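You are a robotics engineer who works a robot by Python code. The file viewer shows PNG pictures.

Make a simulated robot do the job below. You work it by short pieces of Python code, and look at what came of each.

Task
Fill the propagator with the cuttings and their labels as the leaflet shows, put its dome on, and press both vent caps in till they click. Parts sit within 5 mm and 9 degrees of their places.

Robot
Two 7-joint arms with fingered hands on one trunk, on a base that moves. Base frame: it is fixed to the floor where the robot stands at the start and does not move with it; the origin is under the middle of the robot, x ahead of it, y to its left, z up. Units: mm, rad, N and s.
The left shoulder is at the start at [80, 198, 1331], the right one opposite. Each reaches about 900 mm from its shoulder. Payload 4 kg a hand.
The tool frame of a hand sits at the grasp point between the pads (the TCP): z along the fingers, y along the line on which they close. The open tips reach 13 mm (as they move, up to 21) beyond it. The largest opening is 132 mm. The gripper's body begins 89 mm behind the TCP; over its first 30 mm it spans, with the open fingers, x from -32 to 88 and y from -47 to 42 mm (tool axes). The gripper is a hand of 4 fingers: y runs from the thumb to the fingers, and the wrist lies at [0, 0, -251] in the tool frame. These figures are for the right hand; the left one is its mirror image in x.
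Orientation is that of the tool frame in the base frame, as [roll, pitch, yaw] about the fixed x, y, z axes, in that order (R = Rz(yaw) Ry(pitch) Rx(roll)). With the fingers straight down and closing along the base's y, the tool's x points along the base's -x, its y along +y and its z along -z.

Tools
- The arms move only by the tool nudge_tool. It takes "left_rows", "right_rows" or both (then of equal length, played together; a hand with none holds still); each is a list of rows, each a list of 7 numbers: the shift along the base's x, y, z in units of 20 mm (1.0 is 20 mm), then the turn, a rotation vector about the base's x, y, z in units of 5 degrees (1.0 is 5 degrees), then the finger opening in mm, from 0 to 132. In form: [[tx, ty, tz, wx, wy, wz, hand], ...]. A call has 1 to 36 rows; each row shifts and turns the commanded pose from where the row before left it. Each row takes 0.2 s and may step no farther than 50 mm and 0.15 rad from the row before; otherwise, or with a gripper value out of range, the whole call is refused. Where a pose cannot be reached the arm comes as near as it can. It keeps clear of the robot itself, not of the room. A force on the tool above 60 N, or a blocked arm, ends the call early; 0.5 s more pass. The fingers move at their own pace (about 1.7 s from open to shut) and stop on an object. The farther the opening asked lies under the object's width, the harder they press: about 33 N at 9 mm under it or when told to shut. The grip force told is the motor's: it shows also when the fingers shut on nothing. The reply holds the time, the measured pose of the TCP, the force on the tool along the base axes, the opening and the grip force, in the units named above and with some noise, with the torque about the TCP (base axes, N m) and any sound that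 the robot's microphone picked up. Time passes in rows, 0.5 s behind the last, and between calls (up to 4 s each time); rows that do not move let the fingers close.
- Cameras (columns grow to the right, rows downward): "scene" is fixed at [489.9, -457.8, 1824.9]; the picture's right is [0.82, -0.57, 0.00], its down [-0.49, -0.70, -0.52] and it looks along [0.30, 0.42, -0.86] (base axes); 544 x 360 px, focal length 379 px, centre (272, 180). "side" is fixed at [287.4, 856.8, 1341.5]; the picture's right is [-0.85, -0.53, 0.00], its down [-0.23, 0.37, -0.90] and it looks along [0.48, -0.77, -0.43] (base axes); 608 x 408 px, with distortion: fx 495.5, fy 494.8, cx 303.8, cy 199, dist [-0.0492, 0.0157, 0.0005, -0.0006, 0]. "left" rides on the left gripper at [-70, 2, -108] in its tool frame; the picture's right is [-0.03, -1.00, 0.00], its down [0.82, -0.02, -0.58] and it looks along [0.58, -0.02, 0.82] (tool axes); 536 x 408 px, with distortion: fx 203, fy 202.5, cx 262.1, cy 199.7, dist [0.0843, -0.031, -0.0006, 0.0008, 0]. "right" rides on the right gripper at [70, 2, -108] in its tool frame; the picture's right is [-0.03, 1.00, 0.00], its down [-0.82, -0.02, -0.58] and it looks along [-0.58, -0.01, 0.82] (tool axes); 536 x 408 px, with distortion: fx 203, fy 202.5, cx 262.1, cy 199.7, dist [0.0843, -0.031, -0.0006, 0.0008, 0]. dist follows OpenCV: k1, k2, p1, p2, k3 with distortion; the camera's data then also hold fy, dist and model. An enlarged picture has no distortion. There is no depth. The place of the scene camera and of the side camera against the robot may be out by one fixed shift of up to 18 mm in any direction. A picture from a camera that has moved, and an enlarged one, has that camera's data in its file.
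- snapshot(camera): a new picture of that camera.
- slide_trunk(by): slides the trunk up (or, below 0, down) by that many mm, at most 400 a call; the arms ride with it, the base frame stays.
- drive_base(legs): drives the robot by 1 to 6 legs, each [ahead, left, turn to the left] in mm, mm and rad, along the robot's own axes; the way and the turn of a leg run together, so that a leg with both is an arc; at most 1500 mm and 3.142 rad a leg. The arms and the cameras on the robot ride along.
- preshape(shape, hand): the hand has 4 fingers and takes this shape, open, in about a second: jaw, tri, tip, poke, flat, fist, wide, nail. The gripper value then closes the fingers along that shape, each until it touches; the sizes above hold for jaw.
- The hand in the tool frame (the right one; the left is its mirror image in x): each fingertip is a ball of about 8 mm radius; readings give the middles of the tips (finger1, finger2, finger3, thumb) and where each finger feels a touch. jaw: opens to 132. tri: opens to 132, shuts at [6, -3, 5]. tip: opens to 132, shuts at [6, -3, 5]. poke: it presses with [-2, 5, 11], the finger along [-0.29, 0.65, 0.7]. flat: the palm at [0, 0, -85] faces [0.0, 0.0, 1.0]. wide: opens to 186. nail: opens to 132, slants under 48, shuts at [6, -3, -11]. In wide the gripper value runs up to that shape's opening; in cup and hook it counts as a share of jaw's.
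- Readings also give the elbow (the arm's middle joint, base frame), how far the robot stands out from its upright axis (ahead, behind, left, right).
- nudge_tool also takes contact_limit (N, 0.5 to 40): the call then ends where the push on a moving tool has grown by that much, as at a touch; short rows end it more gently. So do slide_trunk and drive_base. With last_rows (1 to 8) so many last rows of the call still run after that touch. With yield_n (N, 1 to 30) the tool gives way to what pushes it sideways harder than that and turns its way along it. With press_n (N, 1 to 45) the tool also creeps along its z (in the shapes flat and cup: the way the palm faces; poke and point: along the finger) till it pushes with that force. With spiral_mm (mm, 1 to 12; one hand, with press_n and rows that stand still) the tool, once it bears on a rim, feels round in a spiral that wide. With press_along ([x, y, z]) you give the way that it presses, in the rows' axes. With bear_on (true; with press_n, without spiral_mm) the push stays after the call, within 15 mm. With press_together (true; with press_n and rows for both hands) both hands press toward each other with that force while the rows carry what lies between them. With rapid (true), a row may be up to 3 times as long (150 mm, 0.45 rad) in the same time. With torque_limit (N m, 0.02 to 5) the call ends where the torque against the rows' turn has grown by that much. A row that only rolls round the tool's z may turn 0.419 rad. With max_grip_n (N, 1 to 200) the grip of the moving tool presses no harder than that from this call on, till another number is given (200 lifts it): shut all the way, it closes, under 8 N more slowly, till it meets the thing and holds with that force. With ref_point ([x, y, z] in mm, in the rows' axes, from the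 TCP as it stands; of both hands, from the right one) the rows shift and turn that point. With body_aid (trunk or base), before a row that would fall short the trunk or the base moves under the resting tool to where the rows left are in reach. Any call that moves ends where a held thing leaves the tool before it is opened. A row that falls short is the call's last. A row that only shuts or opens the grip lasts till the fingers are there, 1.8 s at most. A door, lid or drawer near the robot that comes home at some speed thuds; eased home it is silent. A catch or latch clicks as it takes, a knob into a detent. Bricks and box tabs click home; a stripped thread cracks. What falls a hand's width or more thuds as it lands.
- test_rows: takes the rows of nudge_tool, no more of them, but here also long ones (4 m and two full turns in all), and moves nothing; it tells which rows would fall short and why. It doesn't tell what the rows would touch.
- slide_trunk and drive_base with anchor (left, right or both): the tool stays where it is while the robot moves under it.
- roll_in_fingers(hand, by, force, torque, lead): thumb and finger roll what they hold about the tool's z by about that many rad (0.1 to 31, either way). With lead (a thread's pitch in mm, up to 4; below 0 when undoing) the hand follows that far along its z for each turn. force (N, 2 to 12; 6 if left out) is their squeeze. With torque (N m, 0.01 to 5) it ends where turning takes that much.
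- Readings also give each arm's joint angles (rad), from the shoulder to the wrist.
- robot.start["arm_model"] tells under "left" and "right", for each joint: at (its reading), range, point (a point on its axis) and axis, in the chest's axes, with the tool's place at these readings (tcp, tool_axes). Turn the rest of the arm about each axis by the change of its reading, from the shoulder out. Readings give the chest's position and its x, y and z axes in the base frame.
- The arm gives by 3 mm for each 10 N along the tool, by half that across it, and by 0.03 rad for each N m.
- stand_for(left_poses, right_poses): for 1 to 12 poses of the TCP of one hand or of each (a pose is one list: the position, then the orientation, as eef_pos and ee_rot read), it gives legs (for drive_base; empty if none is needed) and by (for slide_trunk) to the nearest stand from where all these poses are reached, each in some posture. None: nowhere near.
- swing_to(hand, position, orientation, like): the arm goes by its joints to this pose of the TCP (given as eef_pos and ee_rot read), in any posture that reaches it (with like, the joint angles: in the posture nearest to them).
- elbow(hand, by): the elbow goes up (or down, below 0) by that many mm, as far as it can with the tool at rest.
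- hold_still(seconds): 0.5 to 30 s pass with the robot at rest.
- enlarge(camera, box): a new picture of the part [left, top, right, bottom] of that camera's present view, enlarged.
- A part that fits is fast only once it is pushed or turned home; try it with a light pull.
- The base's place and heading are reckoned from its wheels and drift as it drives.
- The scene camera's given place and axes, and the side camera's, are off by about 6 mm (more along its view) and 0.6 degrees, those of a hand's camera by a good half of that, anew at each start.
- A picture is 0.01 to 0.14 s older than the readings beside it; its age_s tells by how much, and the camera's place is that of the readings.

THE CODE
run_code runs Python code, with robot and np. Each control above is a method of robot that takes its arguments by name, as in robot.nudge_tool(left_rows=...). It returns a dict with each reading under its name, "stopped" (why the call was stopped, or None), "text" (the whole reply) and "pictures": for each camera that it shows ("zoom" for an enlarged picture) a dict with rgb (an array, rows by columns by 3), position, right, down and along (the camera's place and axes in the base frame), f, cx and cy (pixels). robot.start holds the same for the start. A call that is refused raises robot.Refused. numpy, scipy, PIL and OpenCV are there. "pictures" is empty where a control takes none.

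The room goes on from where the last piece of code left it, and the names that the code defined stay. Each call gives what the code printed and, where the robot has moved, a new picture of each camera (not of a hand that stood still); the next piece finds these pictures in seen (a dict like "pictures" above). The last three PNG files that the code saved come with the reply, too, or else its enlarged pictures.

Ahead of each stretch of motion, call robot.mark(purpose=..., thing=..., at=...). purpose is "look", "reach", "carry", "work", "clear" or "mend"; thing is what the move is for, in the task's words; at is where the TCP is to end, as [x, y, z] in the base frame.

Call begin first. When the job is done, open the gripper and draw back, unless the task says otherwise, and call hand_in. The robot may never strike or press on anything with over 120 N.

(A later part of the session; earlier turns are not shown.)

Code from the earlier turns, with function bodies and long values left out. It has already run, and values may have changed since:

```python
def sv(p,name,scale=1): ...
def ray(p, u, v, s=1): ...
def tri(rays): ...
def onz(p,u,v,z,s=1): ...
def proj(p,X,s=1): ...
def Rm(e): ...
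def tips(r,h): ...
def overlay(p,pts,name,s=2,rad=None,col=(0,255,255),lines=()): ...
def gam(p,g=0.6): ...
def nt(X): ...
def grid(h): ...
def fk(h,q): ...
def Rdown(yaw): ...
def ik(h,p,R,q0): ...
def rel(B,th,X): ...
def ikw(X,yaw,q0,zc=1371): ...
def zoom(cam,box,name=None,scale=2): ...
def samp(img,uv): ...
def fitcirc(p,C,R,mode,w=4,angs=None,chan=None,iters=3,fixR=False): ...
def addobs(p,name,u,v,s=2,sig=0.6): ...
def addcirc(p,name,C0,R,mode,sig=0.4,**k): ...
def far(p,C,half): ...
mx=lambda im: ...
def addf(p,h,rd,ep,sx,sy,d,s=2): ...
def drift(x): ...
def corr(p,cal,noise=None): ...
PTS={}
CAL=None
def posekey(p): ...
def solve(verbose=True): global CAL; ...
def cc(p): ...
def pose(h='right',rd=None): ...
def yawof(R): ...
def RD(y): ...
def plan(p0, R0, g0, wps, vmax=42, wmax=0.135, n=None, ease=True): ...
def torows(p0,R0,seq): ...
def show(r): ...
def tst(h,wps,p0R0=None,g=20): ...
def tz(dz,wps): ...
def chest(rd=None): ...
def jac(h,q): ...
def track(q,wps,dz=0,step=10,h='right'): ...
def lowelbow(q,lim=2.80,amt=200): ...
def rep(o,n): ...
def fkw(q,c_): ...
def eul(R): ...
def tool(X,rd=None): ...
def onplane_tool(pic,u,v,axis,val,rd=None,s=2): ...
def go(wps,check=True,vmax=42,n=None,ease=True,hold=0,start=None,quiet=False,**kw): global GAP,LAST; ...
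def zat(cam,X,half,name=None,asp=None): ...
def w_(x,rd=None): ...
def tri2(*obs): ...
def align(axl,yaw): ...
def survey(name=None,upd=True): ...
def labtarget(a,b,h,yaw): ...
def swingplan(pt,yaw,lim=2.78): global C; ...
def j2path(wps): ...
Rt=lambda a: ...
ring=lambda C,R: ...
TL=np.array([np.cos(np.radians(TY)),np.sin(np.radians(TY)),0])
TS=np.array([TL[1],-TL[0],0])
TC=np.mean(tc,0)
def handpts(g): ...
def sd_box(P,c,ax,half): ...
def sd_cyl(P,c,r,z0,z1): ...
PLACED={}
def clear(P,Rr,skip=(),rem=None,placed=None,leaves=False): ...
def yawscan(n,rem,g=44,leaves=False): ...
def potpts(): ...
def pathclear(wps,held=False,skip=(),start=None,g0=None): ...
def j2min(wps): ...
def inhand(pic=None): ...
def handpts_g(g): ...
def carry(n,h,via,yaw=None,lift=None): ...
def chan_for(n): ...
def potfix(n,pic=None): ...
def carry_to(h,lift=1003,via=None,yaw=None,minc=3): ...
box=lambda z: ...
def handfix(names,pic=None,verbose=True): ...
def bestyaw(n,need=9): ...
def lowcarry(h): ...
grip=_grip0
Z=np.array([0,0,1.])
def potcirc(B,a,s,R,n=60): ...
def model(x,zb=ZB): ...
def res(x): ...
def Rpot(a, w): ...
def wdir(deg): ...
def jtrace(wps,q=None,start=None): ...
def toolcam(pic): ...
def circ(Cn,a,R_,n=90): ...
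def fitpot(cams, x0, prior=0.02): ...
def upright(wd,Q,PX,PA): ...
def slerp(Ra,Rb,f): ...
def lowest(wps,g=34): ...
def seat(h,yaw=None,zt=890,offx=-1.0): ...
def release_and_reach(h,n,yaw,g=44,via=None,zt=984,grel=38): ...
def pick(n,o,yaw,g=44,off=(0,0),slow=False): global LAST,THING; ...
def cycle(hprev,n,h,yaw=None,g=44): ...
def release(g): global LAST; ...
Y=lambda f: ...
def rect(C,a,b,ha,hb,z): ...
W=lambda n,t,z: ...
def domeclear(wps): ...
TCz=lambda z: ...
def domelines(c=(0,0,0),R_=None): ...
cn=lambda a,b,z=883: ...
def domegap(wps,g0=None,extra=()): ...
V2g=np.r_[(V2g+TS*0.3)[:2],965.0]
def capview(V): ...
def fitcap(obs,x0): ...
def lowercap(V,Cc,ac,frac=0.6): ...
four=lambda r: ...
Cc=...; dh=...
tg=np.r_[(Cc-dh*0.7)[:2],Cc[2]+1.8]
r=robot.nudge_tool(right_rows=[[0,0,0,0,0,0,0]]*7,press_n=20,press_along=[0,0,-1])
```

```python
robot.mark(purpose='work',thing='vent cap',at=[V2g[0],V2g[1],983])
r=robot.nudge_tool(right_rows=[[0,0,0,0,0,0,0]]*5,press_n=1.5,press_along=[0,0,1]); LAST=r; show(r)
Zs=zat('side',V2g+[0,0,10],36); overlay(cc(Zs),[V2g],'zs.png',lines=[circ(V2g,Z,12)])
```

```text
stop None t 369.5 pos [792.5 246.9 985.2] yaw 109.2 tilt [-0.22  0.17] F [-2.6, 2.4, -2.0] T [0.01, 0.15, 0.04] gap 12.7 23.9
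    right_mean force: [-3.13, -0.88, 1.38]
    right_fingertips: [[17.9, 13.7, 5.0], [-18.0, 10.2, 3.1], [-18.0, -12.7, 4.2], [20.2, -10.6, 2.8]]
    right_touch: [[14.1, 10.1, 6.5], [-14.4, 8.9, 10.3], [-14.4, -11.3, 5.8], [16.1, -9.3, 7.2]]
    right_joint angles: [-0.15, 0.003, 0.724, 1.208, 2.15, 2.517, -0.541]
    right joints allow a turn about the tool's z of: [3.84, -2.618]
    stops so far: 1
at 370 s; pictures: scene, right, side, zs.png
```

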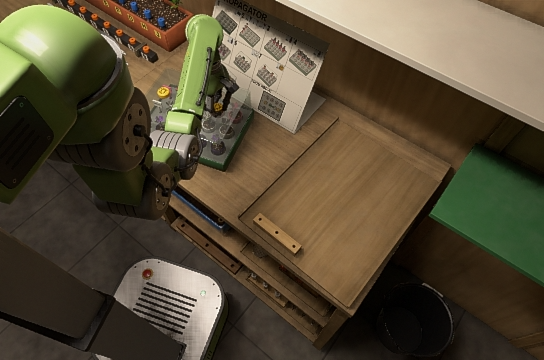

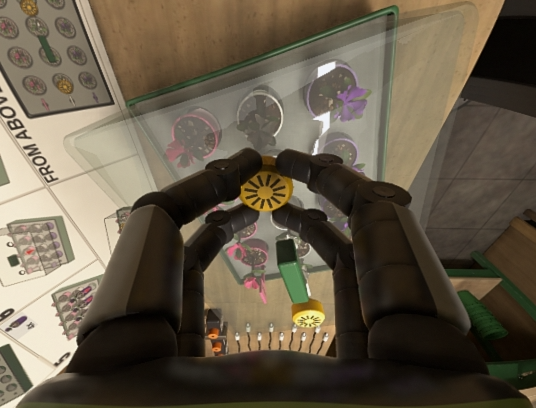

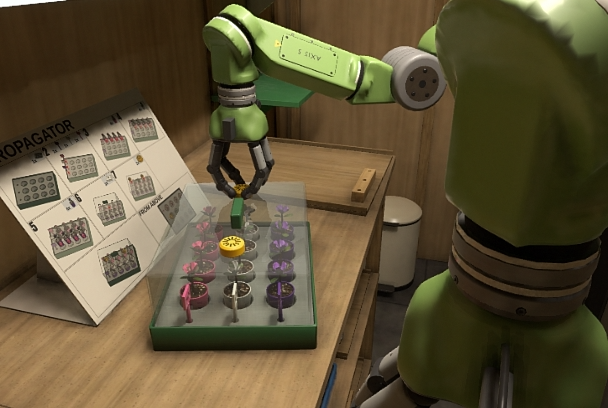

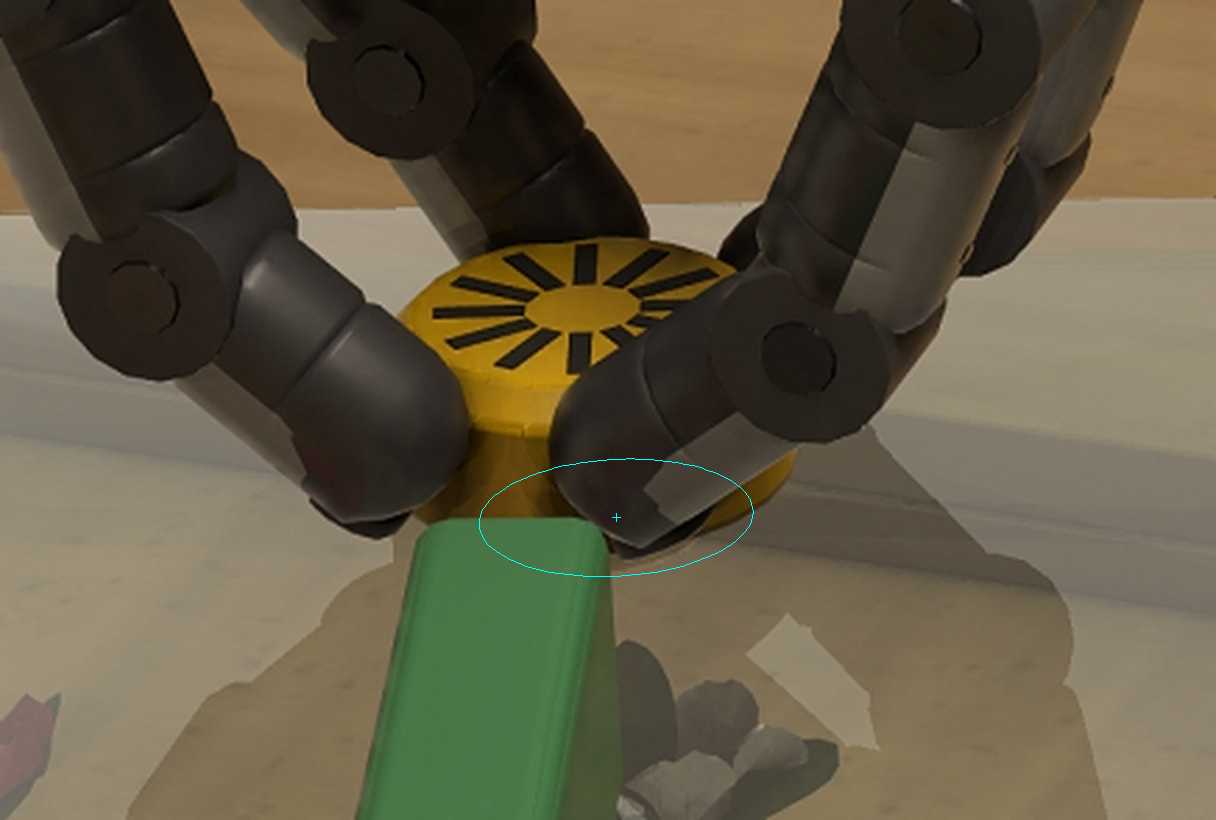

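```python
p,R=pose()
r=go([(p+TL*1.2-TS*0.9-[0,0,2],R,0),(p+TL*1.2-TS*0.9-[0,0,5.2],R,0)],vmax=2.5,ease=False,contact_limit=6)
robot.mark(purpose='clear',thing='vent cap',at=[830,30,1045])
r=grip(42)
for i in range(2):
    if np.abs(np.array(r['right_fingertips'])[:,1]).min()<26: r=robot.hold_still(seconds=0.5); LAST=r; show(r)
assert np.abs(np.array(r['right_fingertips'])[:,1]).min()>=26
p,R=pose(); y0=yawof(R)
wp=[(p+[0,0,28],y0,50),(p-TL*40+[0,0,52],y0,75),([830,30,1045],y0,132)]
print(domegap(wp),j2min(wp))
r=go(wp)
Zs=zat('side',TCz(925),160,'zs.png'); Zt=zoom('scene',[130,70,270,175],'zt.png')
```

```text
stop None t 370.5 pos [793.7 245.6 981.4] yaw 109.2 tilt [-0.56  0.29] F [-0.6, -1.8, 1.7] T [0.12, 0.11, 0.02] gap 12.6 17.2
    right_fingertips: [[17.9, 13.7, 5.0], [-18.0, 10.2, 3.1], [-18.0, -12.7, 4.2], [20.2, -10.6, 2.8]]
    right_touch: [[15.1, 10.0, 5.4], [-13.5, 9.4, 10.0], [-14.2, -11.1, 6.4], [16.6, -9.2, 4.8]]
    right_joint angles: [-0.148, 0.009, 0.709, 1.211, 2.168, 2.499, -0.529]
    right joints allow a turn about the tool's z of: [3.665, -2.618]
    stops so far: 1
   err [ 2.62 -1.79  1.4 ] 3 rows
stop None t 372.1 pos [792.3 246.5 980.8] yaw 109.2 tilt [-0.36  0.06] F [-0.1, -0.3, -0.3] T [0.0, 0.0, 0.01] gap 42.6 0.2
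    right_mean force: [-0.1, -1.16, 1.01]
    right_fingertips: [[18.3, 28.7, 5.2], [-17.8, 28.9, 5.2], [-18.3, -29.4, 4.9], [18.2, -28.9, 4.9]]
    right_joint angles: [-0.15, 0.007, 0.707, 1.211, 2.164, 2.496, -0.525]
    right joints allow a turn about the tool's z of: [3.665, -2.618]
    stops so far: 1
{'dome': (4.6, [792.0, 246.0, 984.0]), 'handle': (28.5, [792.0, 246.0, 984.0])} (-0.5, 1.24, 'every row is in reach')
stop None t 375.1 pos [ 828.1   31.4 1047.8] yaw 109.2 tilt [ 0.34 -0.  ] F [-0.3, 0.2, 0.5] T [0.0, 0.01, 0.0] gap 131.9 0.2
    right_fingertips: [[17.8, 75.7, 5.1], [-18.3, 73.6, 4.6], [-18.2, -73.9, 4.5], [18.4, -74.0, 4.8]]
    right_joint angles: [0.365, -0.569, 1.424, 1.129, 2.07, 2.609, -1.131]
    right joints allow a turn about the tool's z of: [4.363, -1.92]
    stops so far: 1
   err [-1.9  1.4  2.8] 9 rows
at 375 s; pictures: scene, right, side, zs.png, zt.png
```

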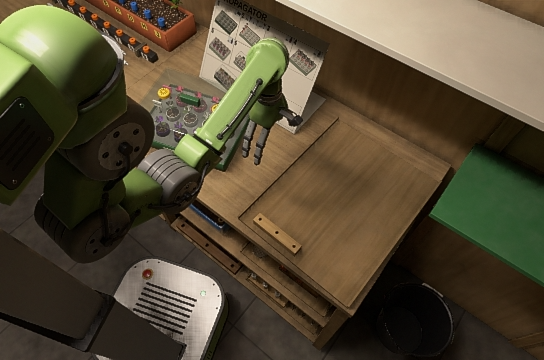

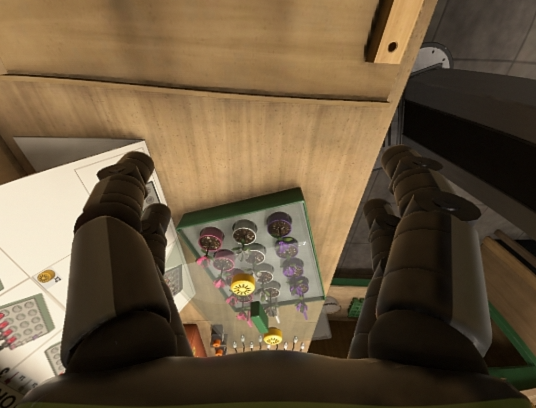

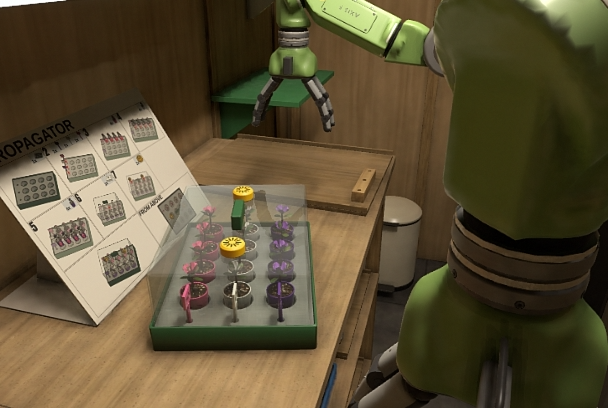

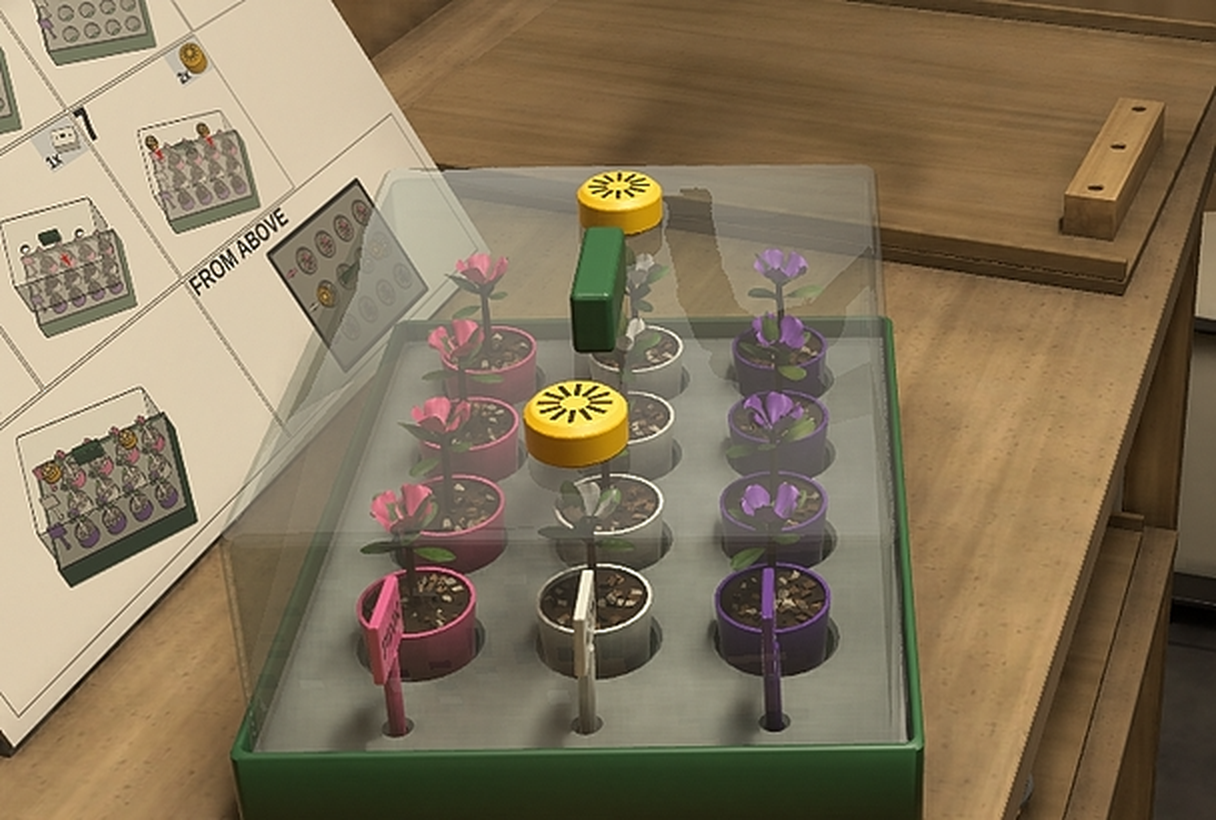

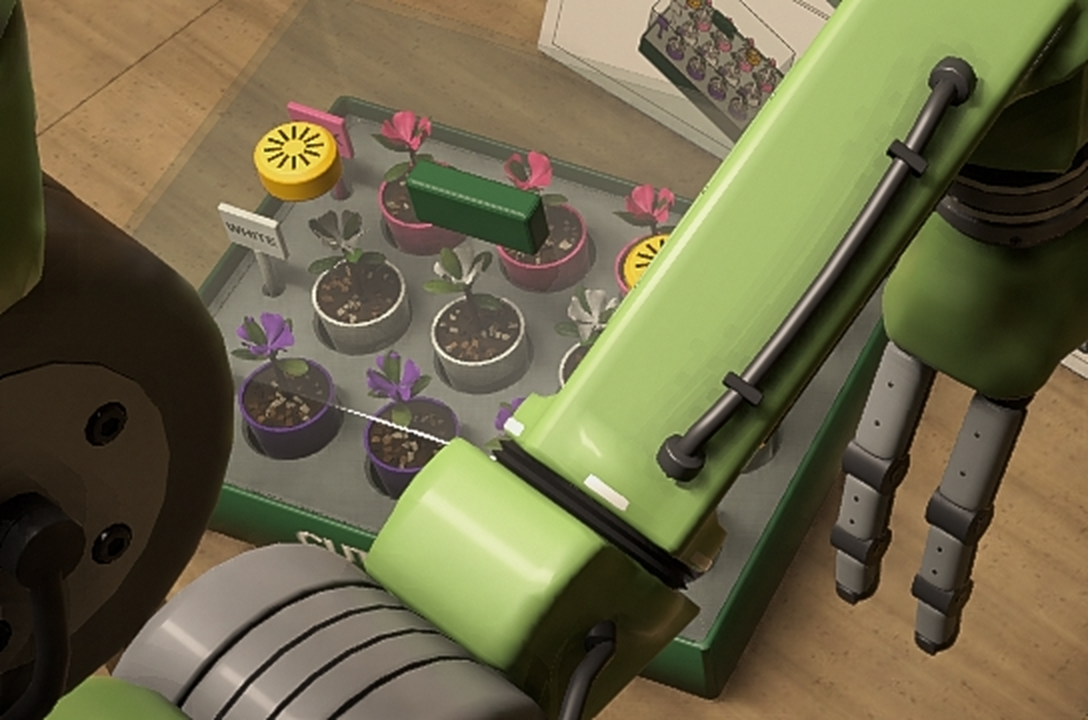

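```python
qs=cc(Zs); qt=cc(Zt); loc=lambda X:(round(float((X-TC)@TL),1),round(float((X-TC)@TS),1),round(float(X[2]),1))
c1,e=tri([ray(qs,575,402,2),ray(qt,294,147,2)]); print('cap1',loc(c1),e)
Zh=zoom('right',[170,185,330,355]); qh=corr(Zh,CAL); sv(Zh,'zh.png',2)
print('cap2 (side, same height)',loc(onz(qs,620,185,c1[2],2)))
Zp=zat('side',np.r_[PTS['m2'][:2],895],130); qp=cc(Zp)
for h in sorted(PLACED):
    o=fitcirc(qp,np.r_[PTS[h][:2],890],20.7,'ridge',chan=mx,w=2.5); print(h,np.round([(o[0]-PTS[h])@TL,(o[0]-PTS[h])@TS],1),round(o[1],1),round(o[2],2),end=' | ')
Zl=zat('side',np.r_[PTS['lm'][:2],900],62); ql=cc(Zl)
L=[]
for n in('lb','lm','lf'):
    c_=PTS[n]; L+=[np.array([np.r_[c_[:2],874],np.r_[c_[:2],926]]),np.array([np.r_[(c_+TL*14.5)[:2],926],np.r_[(c_-TL*14.5)[:2],926]])]
overlay(ql,[],'zl.png',lines=L)
overlay(qs,[],'zs.png',lines=[rect(TC,TL,TS,146.5,109,965.3),rect(TC,TL,TS,30,7.5,991)]+[circ(np.r_[PTS[h][:2],890],Z,21.3) for h in PLACED])
```

```text
cap1 (89.2, 2.1, 981.0) [0.0, 0.0]
cap2 (side, same height) (-90.6, 1.3, 981.0)
b1 [-3.   0.8] 20.7 0.98 | b2 [-2.9 -1.4] 20.6 0.92 | b3 [-0.9  1.2] 20.8 0.98 | b4 [-1.4  1.4] 20.7 0.98 | f1 [-3.   1.4] 20.7 1.0 | f2 [-2.7  1. ] 21.2 0.82 | f3 [-0.6 -0.9] 20.5 0.61 | f4 [-2.1  1.3] 20.8 0.9 | m1 [-3.8  1.6] 20.7 1.0 | m2 [-2.4  1.5] 20.7 1.0 | m3 [-0.8  0.6] 20.7 0.77 | m4 [-1.1  0.8] 20.7 1.0 |
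at 375 s; pictures: zh.png, zl.png, zs.png
```

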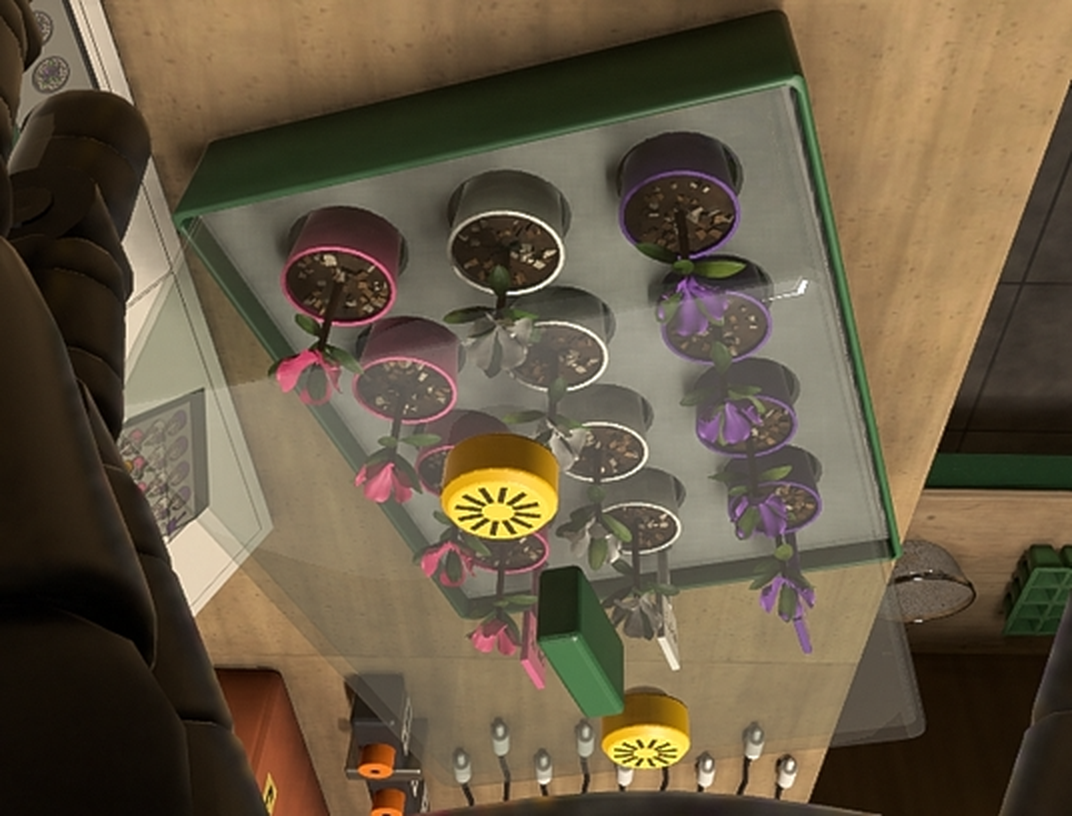

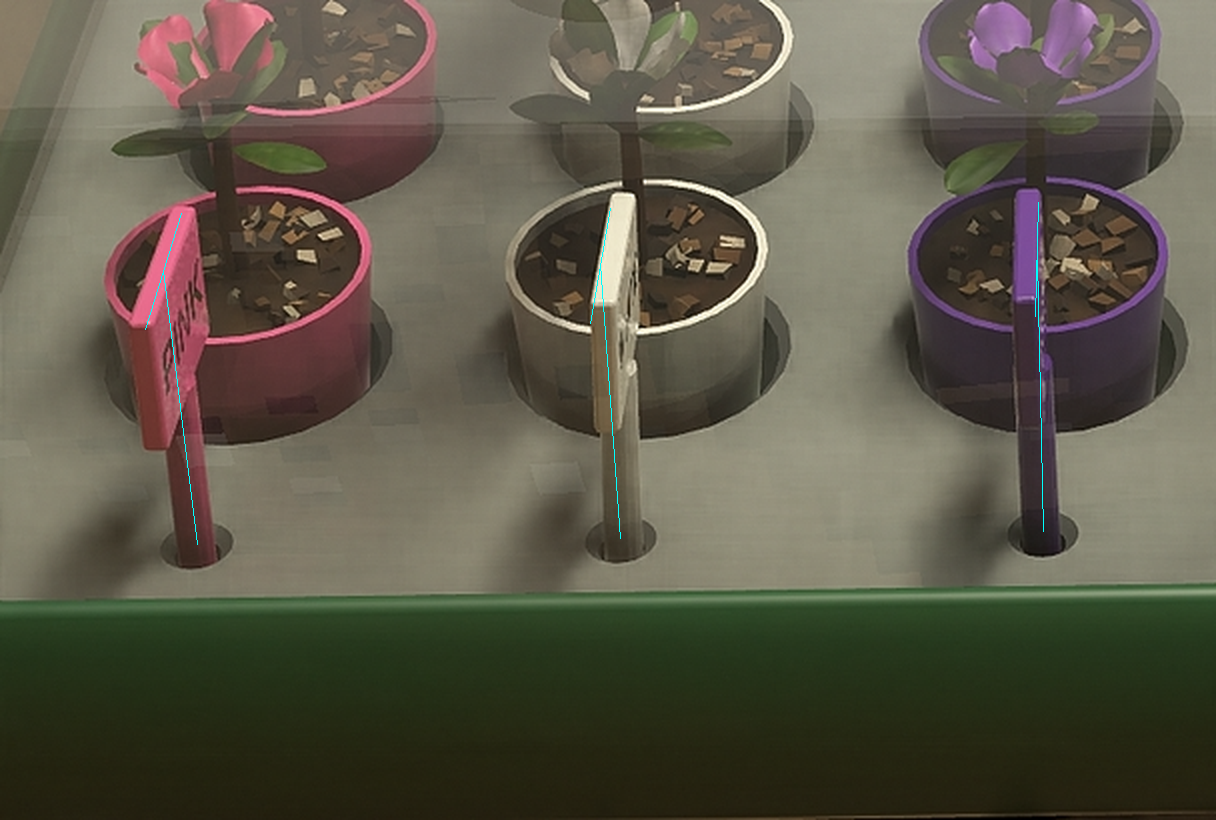

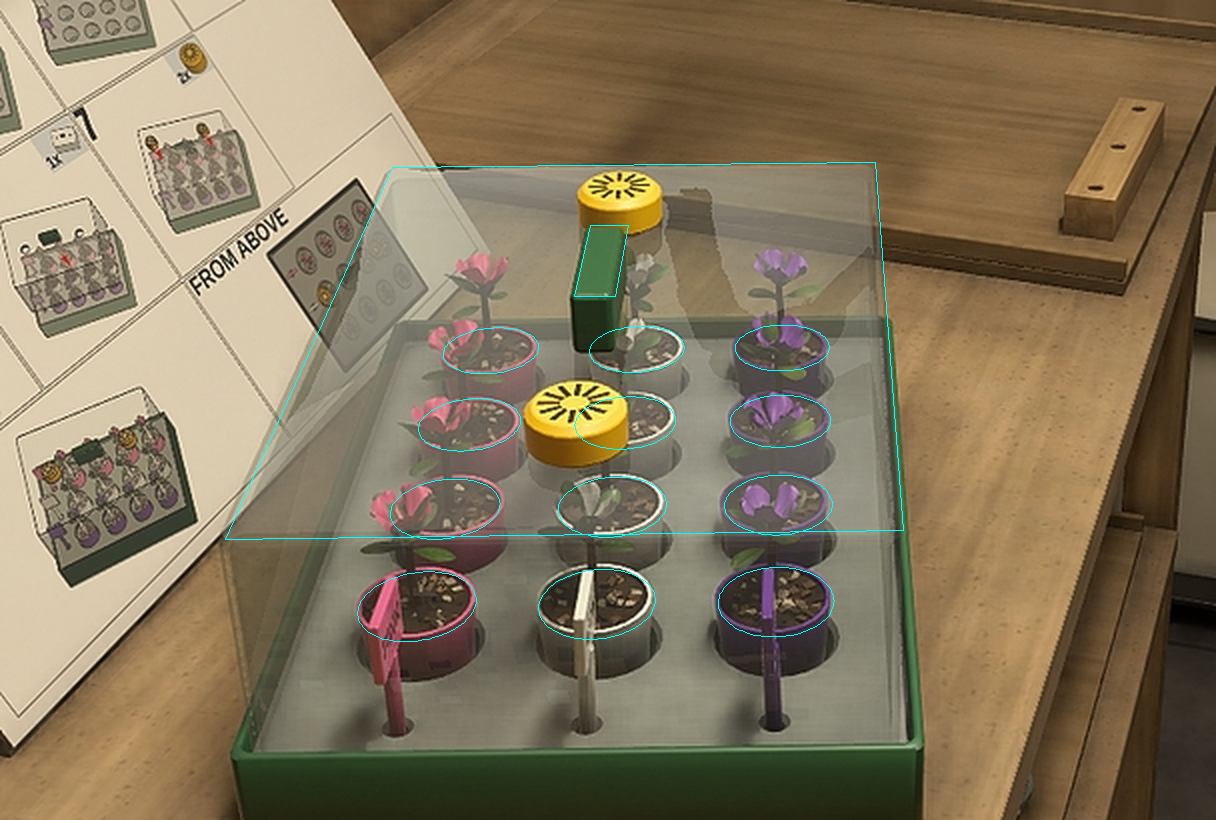

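Request:
hand_in()

```text
Handed in.
```

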